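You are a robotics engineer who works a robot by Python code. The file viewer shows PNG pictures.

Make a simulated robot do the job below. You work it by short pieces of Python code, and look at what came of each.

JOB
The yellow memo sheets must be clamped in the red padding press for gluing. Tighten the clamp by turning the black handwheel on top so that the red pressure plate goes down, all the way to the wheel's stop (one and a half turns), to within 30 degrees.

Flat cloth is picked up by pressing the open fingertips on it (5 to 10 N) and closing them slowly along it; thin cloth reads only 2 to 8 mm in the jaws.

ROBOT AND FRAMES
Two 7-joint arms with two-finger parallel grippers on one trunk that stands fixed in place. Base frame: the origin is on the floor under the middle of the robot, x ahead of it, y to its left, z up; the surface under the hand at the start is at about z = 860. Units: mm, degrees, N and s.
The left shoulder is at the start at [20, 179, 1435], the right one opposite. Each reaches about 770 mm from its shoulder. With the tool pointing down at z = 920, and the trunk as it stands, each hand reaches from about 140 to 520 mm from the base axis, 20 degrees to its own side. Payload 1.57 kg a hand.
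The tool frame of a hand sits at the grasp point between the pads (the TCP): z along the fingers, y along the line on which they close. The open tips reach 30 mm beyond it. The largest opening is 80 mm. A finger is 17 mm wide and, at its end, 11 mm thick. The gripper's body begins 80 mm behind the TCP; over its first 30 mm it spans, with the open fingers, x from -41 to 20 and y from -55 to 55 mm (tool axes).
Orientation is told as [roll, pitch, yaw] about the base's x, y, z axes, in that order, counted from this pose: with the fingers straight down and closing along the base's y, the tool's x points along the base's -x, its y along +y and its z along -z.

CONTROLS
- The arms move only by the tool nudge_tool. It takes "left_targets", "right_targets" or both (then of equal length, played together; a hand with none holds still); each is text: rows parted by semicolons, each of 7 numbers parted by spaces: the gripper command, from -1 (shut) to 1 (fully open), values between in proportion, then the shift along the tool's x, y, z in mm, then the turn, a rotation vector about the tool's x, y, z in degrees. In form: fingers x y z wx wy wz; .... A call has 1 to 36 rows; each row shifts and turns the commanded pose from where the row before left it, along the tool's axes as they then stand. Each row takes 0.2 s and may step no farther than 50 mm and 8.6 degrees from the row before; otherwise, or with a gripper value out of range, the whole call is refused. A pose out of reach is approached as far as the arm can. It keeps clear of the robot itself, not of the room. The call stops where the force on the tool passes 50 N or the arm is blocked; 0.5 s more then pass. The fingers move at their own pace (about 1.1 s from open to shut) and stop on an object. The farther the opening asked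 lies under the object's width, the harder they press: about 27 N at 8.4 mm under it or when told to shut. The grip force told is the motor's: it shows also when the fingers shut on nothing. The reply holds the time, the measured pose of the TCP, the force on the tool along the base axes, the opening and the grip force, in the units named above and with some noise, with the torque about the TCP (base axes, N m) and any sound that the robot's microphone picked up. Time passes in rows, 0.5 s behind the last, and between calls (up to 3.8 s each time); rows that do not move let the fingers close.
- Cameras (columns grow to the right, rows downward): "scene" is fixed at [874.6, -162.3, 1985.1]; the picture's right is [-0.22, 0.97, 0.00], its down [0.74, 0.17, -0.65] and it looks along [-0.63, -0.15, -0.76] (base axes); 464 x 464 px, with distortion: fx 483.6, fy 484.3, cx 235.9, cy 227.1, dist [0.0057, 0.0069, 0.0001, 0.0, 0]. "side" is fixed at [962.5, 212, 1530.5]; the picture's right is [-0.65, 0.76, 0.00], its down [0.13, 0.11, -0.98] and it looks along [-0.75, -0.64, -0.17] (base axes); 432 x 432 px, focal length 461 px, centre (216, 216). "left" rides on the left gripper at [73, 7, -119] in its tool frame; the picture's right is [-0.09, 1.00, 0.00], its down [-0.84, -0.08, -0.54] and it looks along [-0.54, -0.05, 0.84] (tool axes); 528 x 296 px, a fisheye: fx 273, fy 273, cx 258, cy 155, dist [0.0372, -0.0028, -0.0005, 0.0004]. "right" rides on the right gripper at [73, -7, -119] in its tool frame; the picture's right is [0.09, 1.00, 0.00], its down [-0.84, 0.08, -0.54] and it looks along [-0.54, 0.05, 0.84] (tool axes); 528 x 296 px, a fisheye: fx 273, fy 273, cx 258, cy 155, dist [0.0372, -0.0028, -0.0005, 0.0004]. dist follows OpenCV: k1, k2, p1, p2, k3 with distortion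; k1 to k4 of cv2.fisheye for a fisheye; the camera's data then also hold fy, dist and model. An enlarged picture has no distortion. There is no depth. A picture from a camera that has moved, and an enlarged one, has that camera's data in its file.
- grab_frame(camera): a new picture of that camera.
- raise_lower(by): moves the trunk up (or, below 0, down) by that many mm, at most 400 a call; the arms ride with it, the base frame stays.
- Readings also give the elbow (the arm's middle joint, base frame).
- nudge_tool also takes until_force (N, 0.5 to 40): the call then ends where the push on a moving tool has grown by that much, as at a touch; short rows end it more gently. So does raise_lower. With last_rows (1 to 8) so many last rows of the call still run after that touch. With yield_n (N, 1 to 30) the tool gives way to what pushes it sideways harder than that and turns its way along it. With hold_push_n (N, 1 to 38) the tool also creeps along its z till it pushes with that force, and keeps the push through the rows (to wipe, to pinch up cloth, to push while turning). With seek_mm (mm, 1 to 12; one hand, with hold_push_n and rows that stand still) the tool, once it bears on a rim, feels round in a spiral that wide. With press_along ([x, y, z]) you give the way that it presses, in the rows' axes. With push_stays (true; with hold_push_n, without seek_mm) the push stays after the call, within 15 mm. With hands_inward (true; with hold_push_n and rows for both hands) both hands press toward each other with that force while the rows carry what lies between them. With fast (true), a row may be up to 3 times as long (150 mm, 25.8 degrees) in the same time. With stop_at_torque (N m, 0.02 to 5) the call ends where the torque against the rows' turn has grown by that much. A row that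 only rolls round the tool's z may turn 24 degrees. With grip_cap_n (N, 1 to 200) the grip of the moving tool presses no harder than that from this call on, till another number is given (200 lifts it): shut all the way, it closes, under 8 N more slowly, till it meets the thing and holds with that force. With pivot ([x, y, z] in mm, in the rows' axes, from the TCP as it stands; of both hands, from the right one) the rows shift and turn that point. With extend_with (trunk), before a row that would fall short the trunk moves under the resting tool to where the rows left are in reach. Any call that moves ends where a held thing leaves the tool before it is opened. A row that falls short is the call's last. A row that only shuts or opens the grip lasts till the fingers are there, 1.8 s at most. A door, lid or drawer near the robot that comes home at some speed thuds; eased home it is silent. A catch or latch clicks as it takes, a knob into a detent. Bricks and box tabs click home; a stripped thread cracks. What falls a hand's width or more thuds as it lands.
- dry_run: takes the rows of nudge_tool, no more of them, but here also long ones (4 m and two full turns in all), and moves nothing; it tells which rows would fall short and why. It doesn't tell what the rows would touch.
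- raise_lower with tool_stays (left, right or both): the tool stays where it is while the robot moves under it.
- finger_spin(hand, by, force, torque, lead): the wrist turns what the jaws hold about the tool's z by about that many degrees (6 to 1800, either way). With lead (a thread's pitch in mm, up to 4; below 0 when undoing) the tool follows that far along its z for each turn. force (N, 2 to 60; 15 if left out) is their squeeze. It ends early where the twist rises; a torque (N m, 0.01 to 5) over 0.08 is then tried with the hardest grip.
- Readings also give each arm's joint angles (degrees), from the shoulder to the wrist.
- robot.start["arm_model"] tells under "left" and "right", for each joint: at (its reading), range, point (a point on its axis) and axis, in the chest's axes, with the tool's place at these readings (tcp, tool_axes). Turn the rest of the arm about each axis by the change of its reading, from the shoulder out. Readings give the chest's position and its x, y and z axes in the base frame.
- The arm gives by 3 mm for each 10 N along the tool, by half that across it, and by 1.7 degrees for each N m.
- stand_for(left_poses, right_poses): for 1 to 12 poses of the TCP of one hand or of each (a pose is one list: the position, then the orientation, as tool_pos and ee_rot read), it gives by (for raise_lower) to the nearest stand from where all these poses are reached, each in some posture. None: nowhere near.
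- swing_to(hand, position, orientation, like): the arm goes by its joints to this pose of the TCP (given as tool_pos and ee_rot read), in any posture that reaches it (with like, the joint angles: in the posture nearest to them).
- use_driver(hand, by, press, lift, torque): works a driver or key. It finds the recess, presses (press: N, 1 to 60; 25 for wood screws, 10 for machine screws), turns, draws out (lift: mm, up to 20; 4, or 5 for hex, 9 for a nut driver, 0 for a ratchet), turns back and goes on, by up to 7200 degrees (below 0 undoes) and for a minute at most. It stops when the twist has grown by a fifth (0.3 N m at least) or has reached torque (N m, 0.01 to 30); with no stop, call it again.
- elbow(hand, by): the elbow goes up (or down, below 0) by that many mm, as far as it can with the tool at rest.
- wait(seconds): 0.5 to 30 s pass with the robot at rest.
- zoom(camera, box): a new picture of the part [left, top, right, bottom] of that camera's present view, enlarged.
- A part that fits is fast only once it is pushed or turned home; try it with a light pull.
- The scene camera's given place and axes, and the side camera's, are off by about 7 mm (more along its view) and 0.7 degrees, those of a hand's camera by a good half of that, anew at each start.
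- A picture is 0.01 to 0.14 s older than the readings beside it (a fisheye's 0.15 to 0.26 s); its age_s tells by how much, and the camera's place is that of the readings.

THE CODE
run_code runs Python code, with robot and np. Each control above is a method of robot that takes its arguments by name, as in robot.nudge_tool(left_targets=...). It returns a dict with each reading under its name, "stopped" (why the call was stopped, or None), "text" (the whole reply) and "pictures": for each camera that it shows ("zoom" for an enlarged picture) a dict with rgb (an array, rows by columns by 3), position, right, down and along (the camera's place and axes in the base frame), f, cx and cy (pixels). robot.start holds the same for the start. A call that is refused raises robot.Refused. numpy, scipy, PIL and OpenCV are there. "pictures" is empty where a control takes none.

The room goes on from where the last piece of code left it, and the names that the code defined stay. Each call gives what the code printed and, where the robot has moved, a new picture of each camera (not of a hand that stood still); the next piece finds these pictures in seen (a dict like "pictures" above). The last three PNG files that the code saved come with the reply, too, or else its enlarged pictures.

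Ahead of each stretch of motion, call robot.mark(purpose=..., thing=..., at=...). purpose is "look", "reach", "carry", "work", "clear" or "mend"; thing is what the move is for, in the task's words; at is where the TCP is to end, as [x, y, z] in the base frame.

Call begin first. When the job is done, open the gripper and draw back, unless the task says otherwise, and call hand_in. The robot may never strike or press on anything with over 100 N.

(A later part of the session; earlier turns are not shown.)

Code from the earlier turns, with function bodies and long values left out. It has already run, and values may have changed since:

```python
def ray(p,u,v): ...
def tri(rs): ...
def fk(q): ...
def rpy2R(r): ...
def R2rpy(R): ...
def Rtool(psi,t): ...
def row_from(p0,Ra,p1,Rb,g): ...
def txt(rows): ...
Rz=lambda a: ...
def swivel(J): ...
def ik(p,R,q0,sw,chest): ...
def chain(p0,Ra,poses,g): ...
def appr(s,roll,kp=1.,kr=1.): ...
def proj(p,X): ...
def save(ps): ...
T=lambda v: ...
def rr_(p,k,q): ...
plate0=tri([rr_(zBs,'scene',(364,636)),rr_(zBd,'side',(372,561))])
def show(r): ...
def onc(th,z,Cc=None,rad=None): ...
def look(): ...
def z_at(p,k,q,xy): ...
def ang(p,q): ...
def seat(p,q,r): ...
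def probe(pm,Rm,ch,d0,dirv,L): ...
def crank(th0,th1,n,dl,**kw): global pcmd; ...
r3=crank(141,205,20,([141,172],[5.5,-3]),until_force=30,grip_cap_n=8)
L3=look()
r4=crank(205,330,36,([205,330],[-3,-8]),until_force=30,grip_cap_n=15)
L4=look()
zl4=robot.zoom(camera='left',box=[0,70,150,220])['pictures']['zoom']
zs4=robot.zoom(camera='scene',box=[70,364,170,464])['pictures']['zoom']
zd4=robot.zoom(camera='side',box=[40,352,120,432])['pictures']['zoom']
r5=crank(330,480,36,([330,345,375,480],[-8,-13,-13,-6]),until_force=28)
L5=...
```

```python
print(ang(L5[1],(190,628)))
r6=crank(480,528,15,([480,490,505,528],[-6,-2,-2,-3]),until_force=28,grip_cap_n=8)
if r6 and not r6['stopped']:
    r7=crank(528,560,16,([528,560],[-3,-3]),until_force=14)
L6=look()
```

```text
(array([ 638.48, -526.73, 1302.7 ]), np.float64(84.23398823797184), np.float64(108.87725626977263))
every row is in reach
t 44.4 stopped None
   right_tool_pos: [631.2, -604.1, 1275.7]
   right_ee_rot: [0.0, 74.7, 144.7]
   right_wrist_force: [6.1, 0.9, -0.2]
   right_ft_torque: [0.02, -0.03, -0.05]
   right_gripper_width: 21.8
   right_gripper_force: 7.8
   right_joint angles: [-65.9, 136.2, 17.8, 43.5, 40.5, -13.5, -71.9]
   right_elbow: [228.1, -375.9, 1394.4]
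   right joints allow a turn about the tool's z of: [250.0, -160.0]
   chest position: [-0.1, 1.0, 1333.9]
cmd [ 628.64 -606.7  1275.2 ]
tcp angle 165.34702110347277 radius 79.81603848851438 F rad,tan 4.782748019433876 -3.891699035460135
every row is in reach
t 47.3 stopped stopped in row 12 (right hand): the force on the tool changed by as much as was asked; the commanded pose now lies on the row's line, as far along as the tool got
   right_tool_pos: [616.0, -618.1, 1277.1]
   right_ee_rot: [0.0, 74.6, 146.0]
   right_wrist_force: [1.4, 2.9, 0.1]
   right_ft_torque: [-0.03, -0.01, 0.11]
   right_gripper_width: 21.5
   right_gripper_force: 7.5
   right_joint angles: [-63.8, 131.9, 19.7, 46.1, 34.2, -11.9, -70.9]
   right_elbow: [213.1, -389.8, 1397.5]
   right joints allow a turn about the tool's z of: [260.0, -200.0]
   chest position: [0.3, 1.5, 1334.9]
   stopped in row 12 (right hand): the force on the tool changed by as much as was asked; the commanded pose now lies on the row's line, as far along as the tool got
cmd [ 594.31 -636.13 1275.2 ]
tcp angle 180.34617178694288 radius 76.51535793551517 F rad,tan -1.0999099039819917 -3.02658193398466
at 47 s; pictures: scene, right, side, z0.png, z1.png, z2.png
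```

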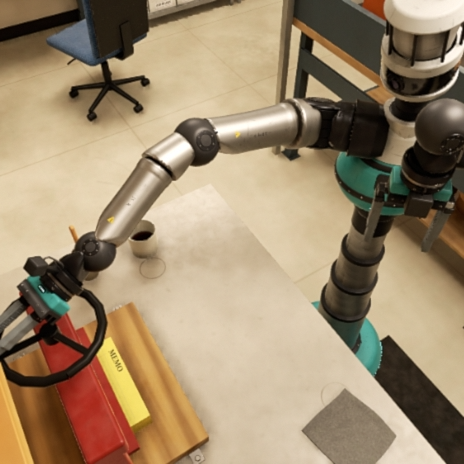

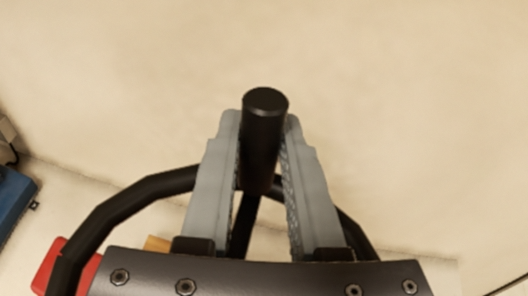

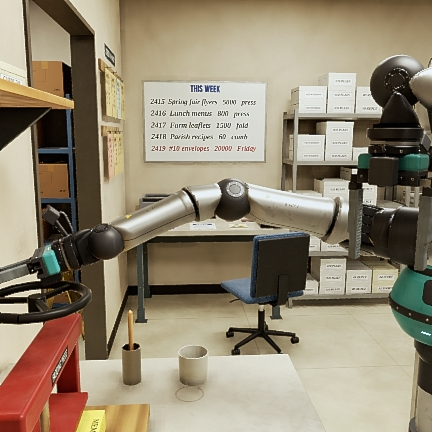

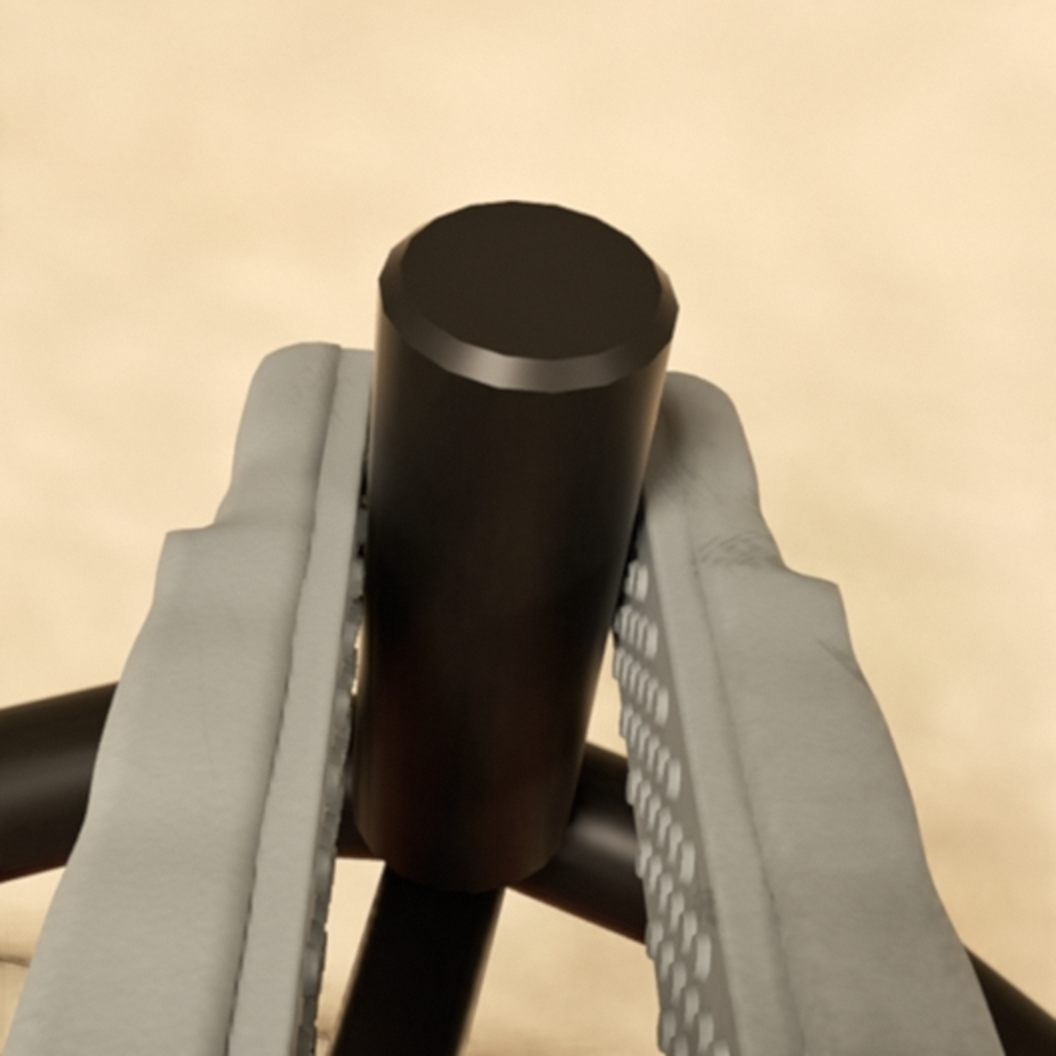

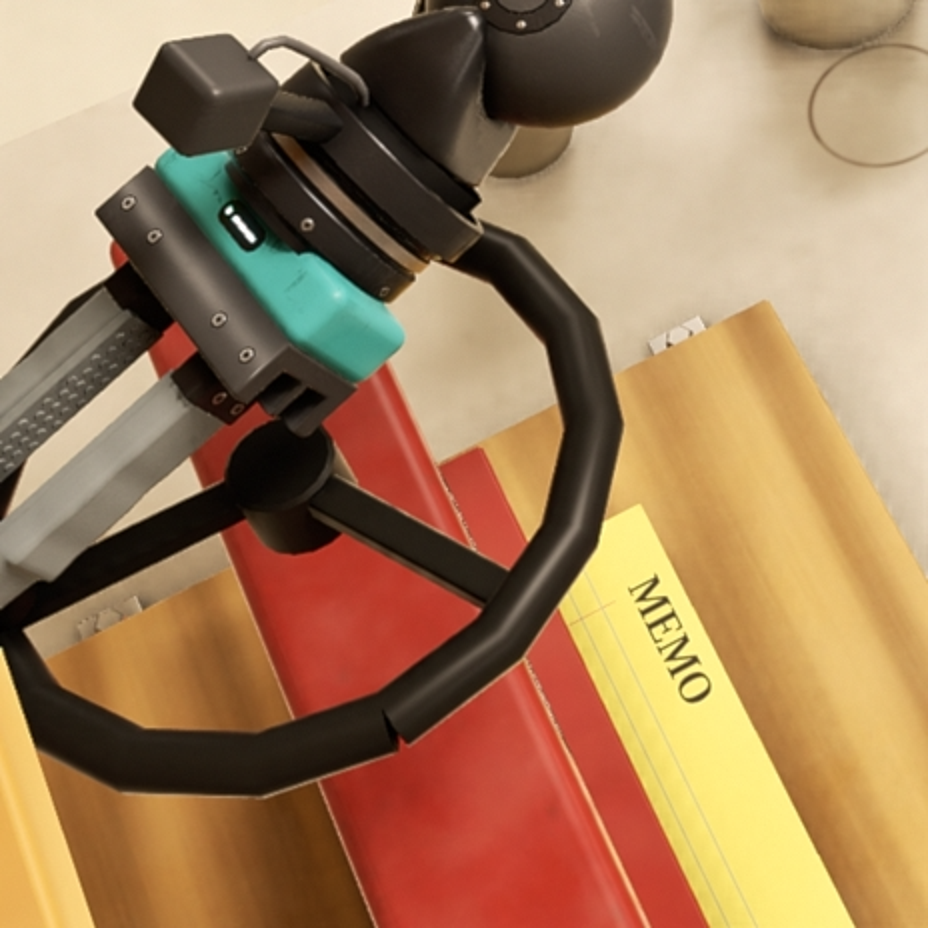

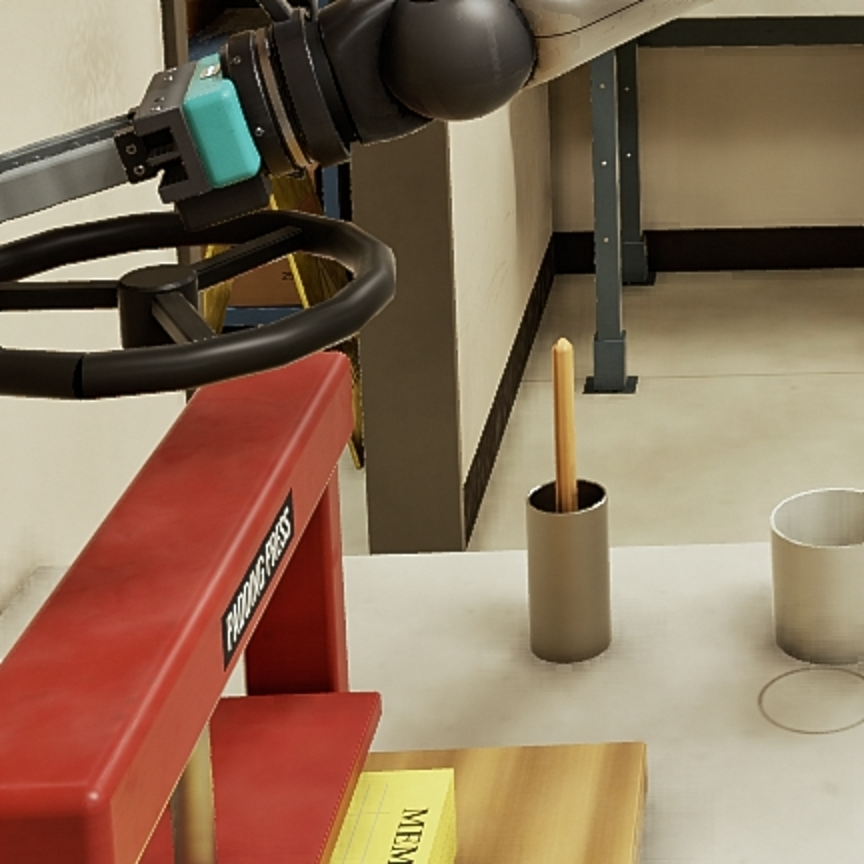

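```python
print(seat(L6[0],(530,279),r7['right_tool_pos']))
pe=np.array(r7['right_tool_pos']);Re=rpy2R(r7['right_ee_rot'])
steps=[10,25,40,45,45,35,20,10]
rows=[[1,0,0,0,0,0,0]]+[[1,0,0,-s,0,0,0] for s in steps]
t=robot.dry_run(right_targets=txt(rows))['text'];print(t)
if 'every row' in t:
    robot.mark(purpose='clear',thing='black handwheel',at=[float(x) for x in pe-Re[:,2]*sum(steps)])
    r8=robot.nudge_tool(right_targets=txt(rows));show(r8)
    a=robot.zoom(camera='right',box=[150,20,370,240])['pictures']['zoom']
    b=robot.zoom(camera='scene',box=[0,250,160,410])['pictures']['zoom']
    c=robot.zoom(camera='left',box=[0,70,200,270])['pictures']['zoom']
    save([a,b,c])
```

```text
{'X': array([ 622.78, -621.02, 1302.7 ]), 'rad': np.float64(83.3838156083564), 'ang': np.float64(178.41180479926123), 'along': np.float64(7.209514289468214)}
every row is in reach
t 50.4 stopped None
   right_tool_pos: [431.1, -493.5, 1336.6]
   right_ee_rot: [-0.5, 74.7, 145.1]
   right_wrist_force: [0.8, -0.3, -0.1]
   right_ft_torque: [0.0, 0.0, -0.04]
   right_gripper_width: 79.8
   right_gripper_force: 0.1
   right_joint angles: [19.0, 114.3, -22.9, 122.3, 27.6, -53.7, -83.8]
   right_elbow: [8.5, -449.2, 1446.5]
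   right joints allow a turn about the tool's z of: [280.0, -130.0]
   chest position: [-0.2, 0.8, 1335.5]
at 50 s; pictures: scene, right, side, z0.png, z1.png, z2.png
```

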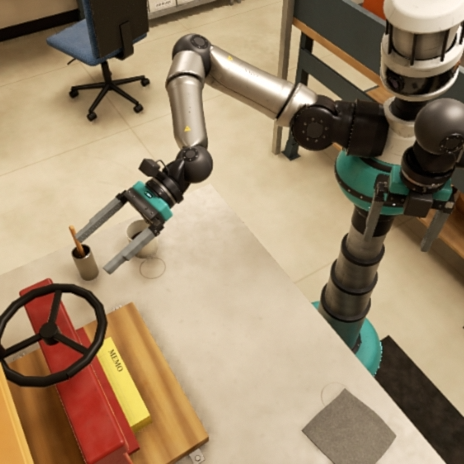

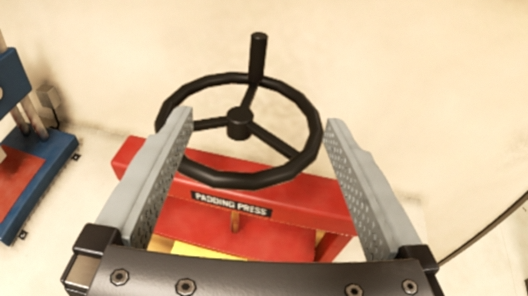

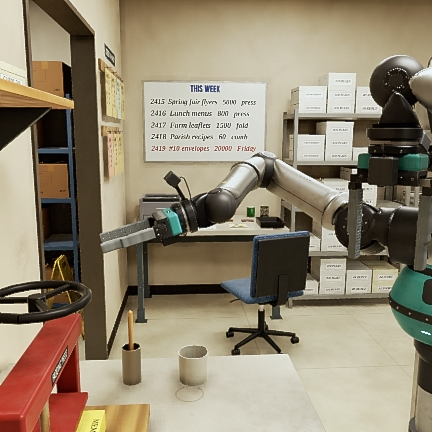

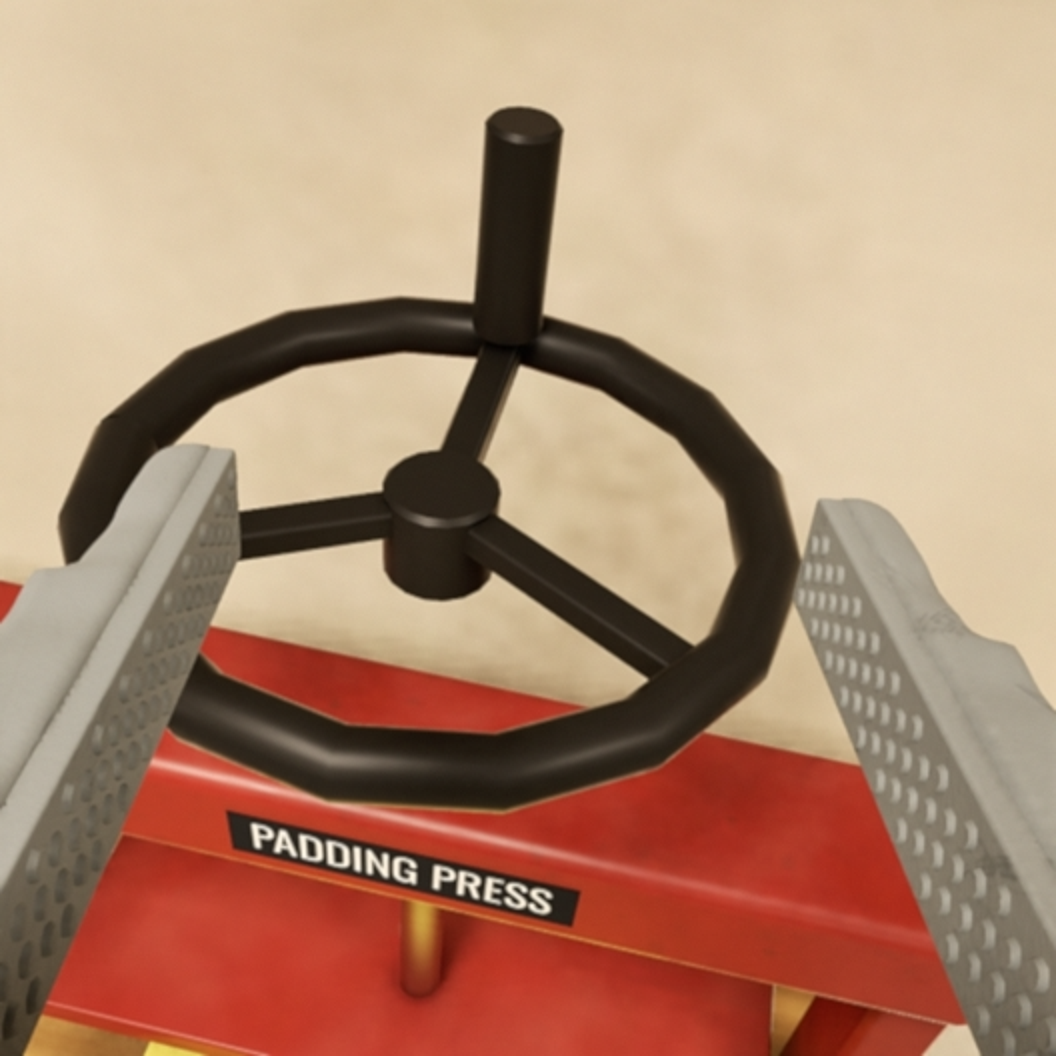

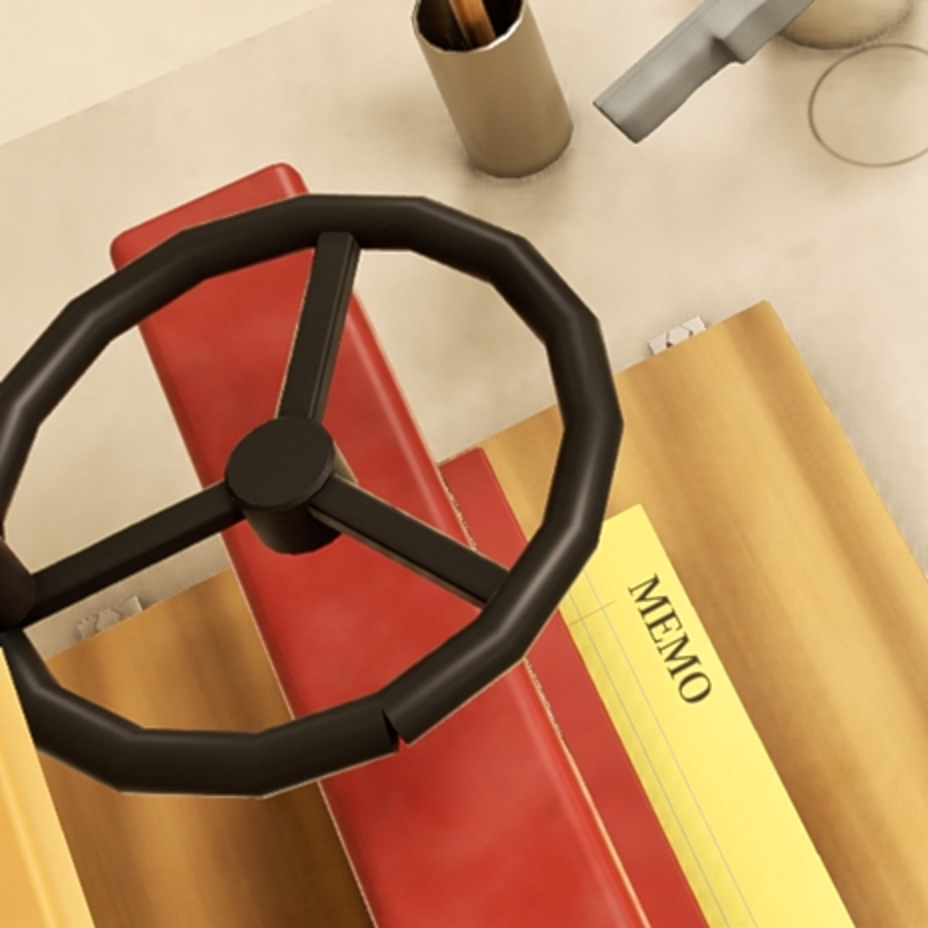

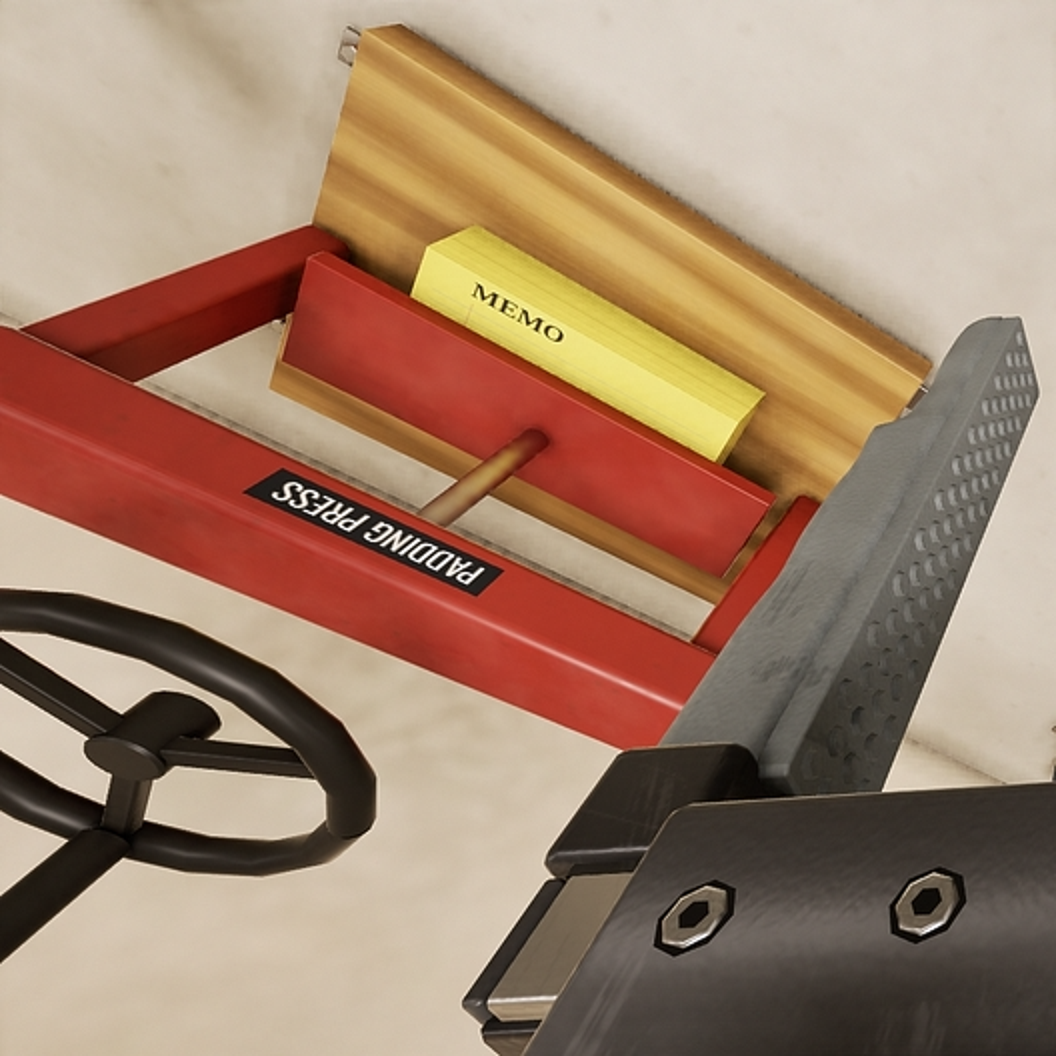

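Request:
hand_in()

```text
Handed in.
```

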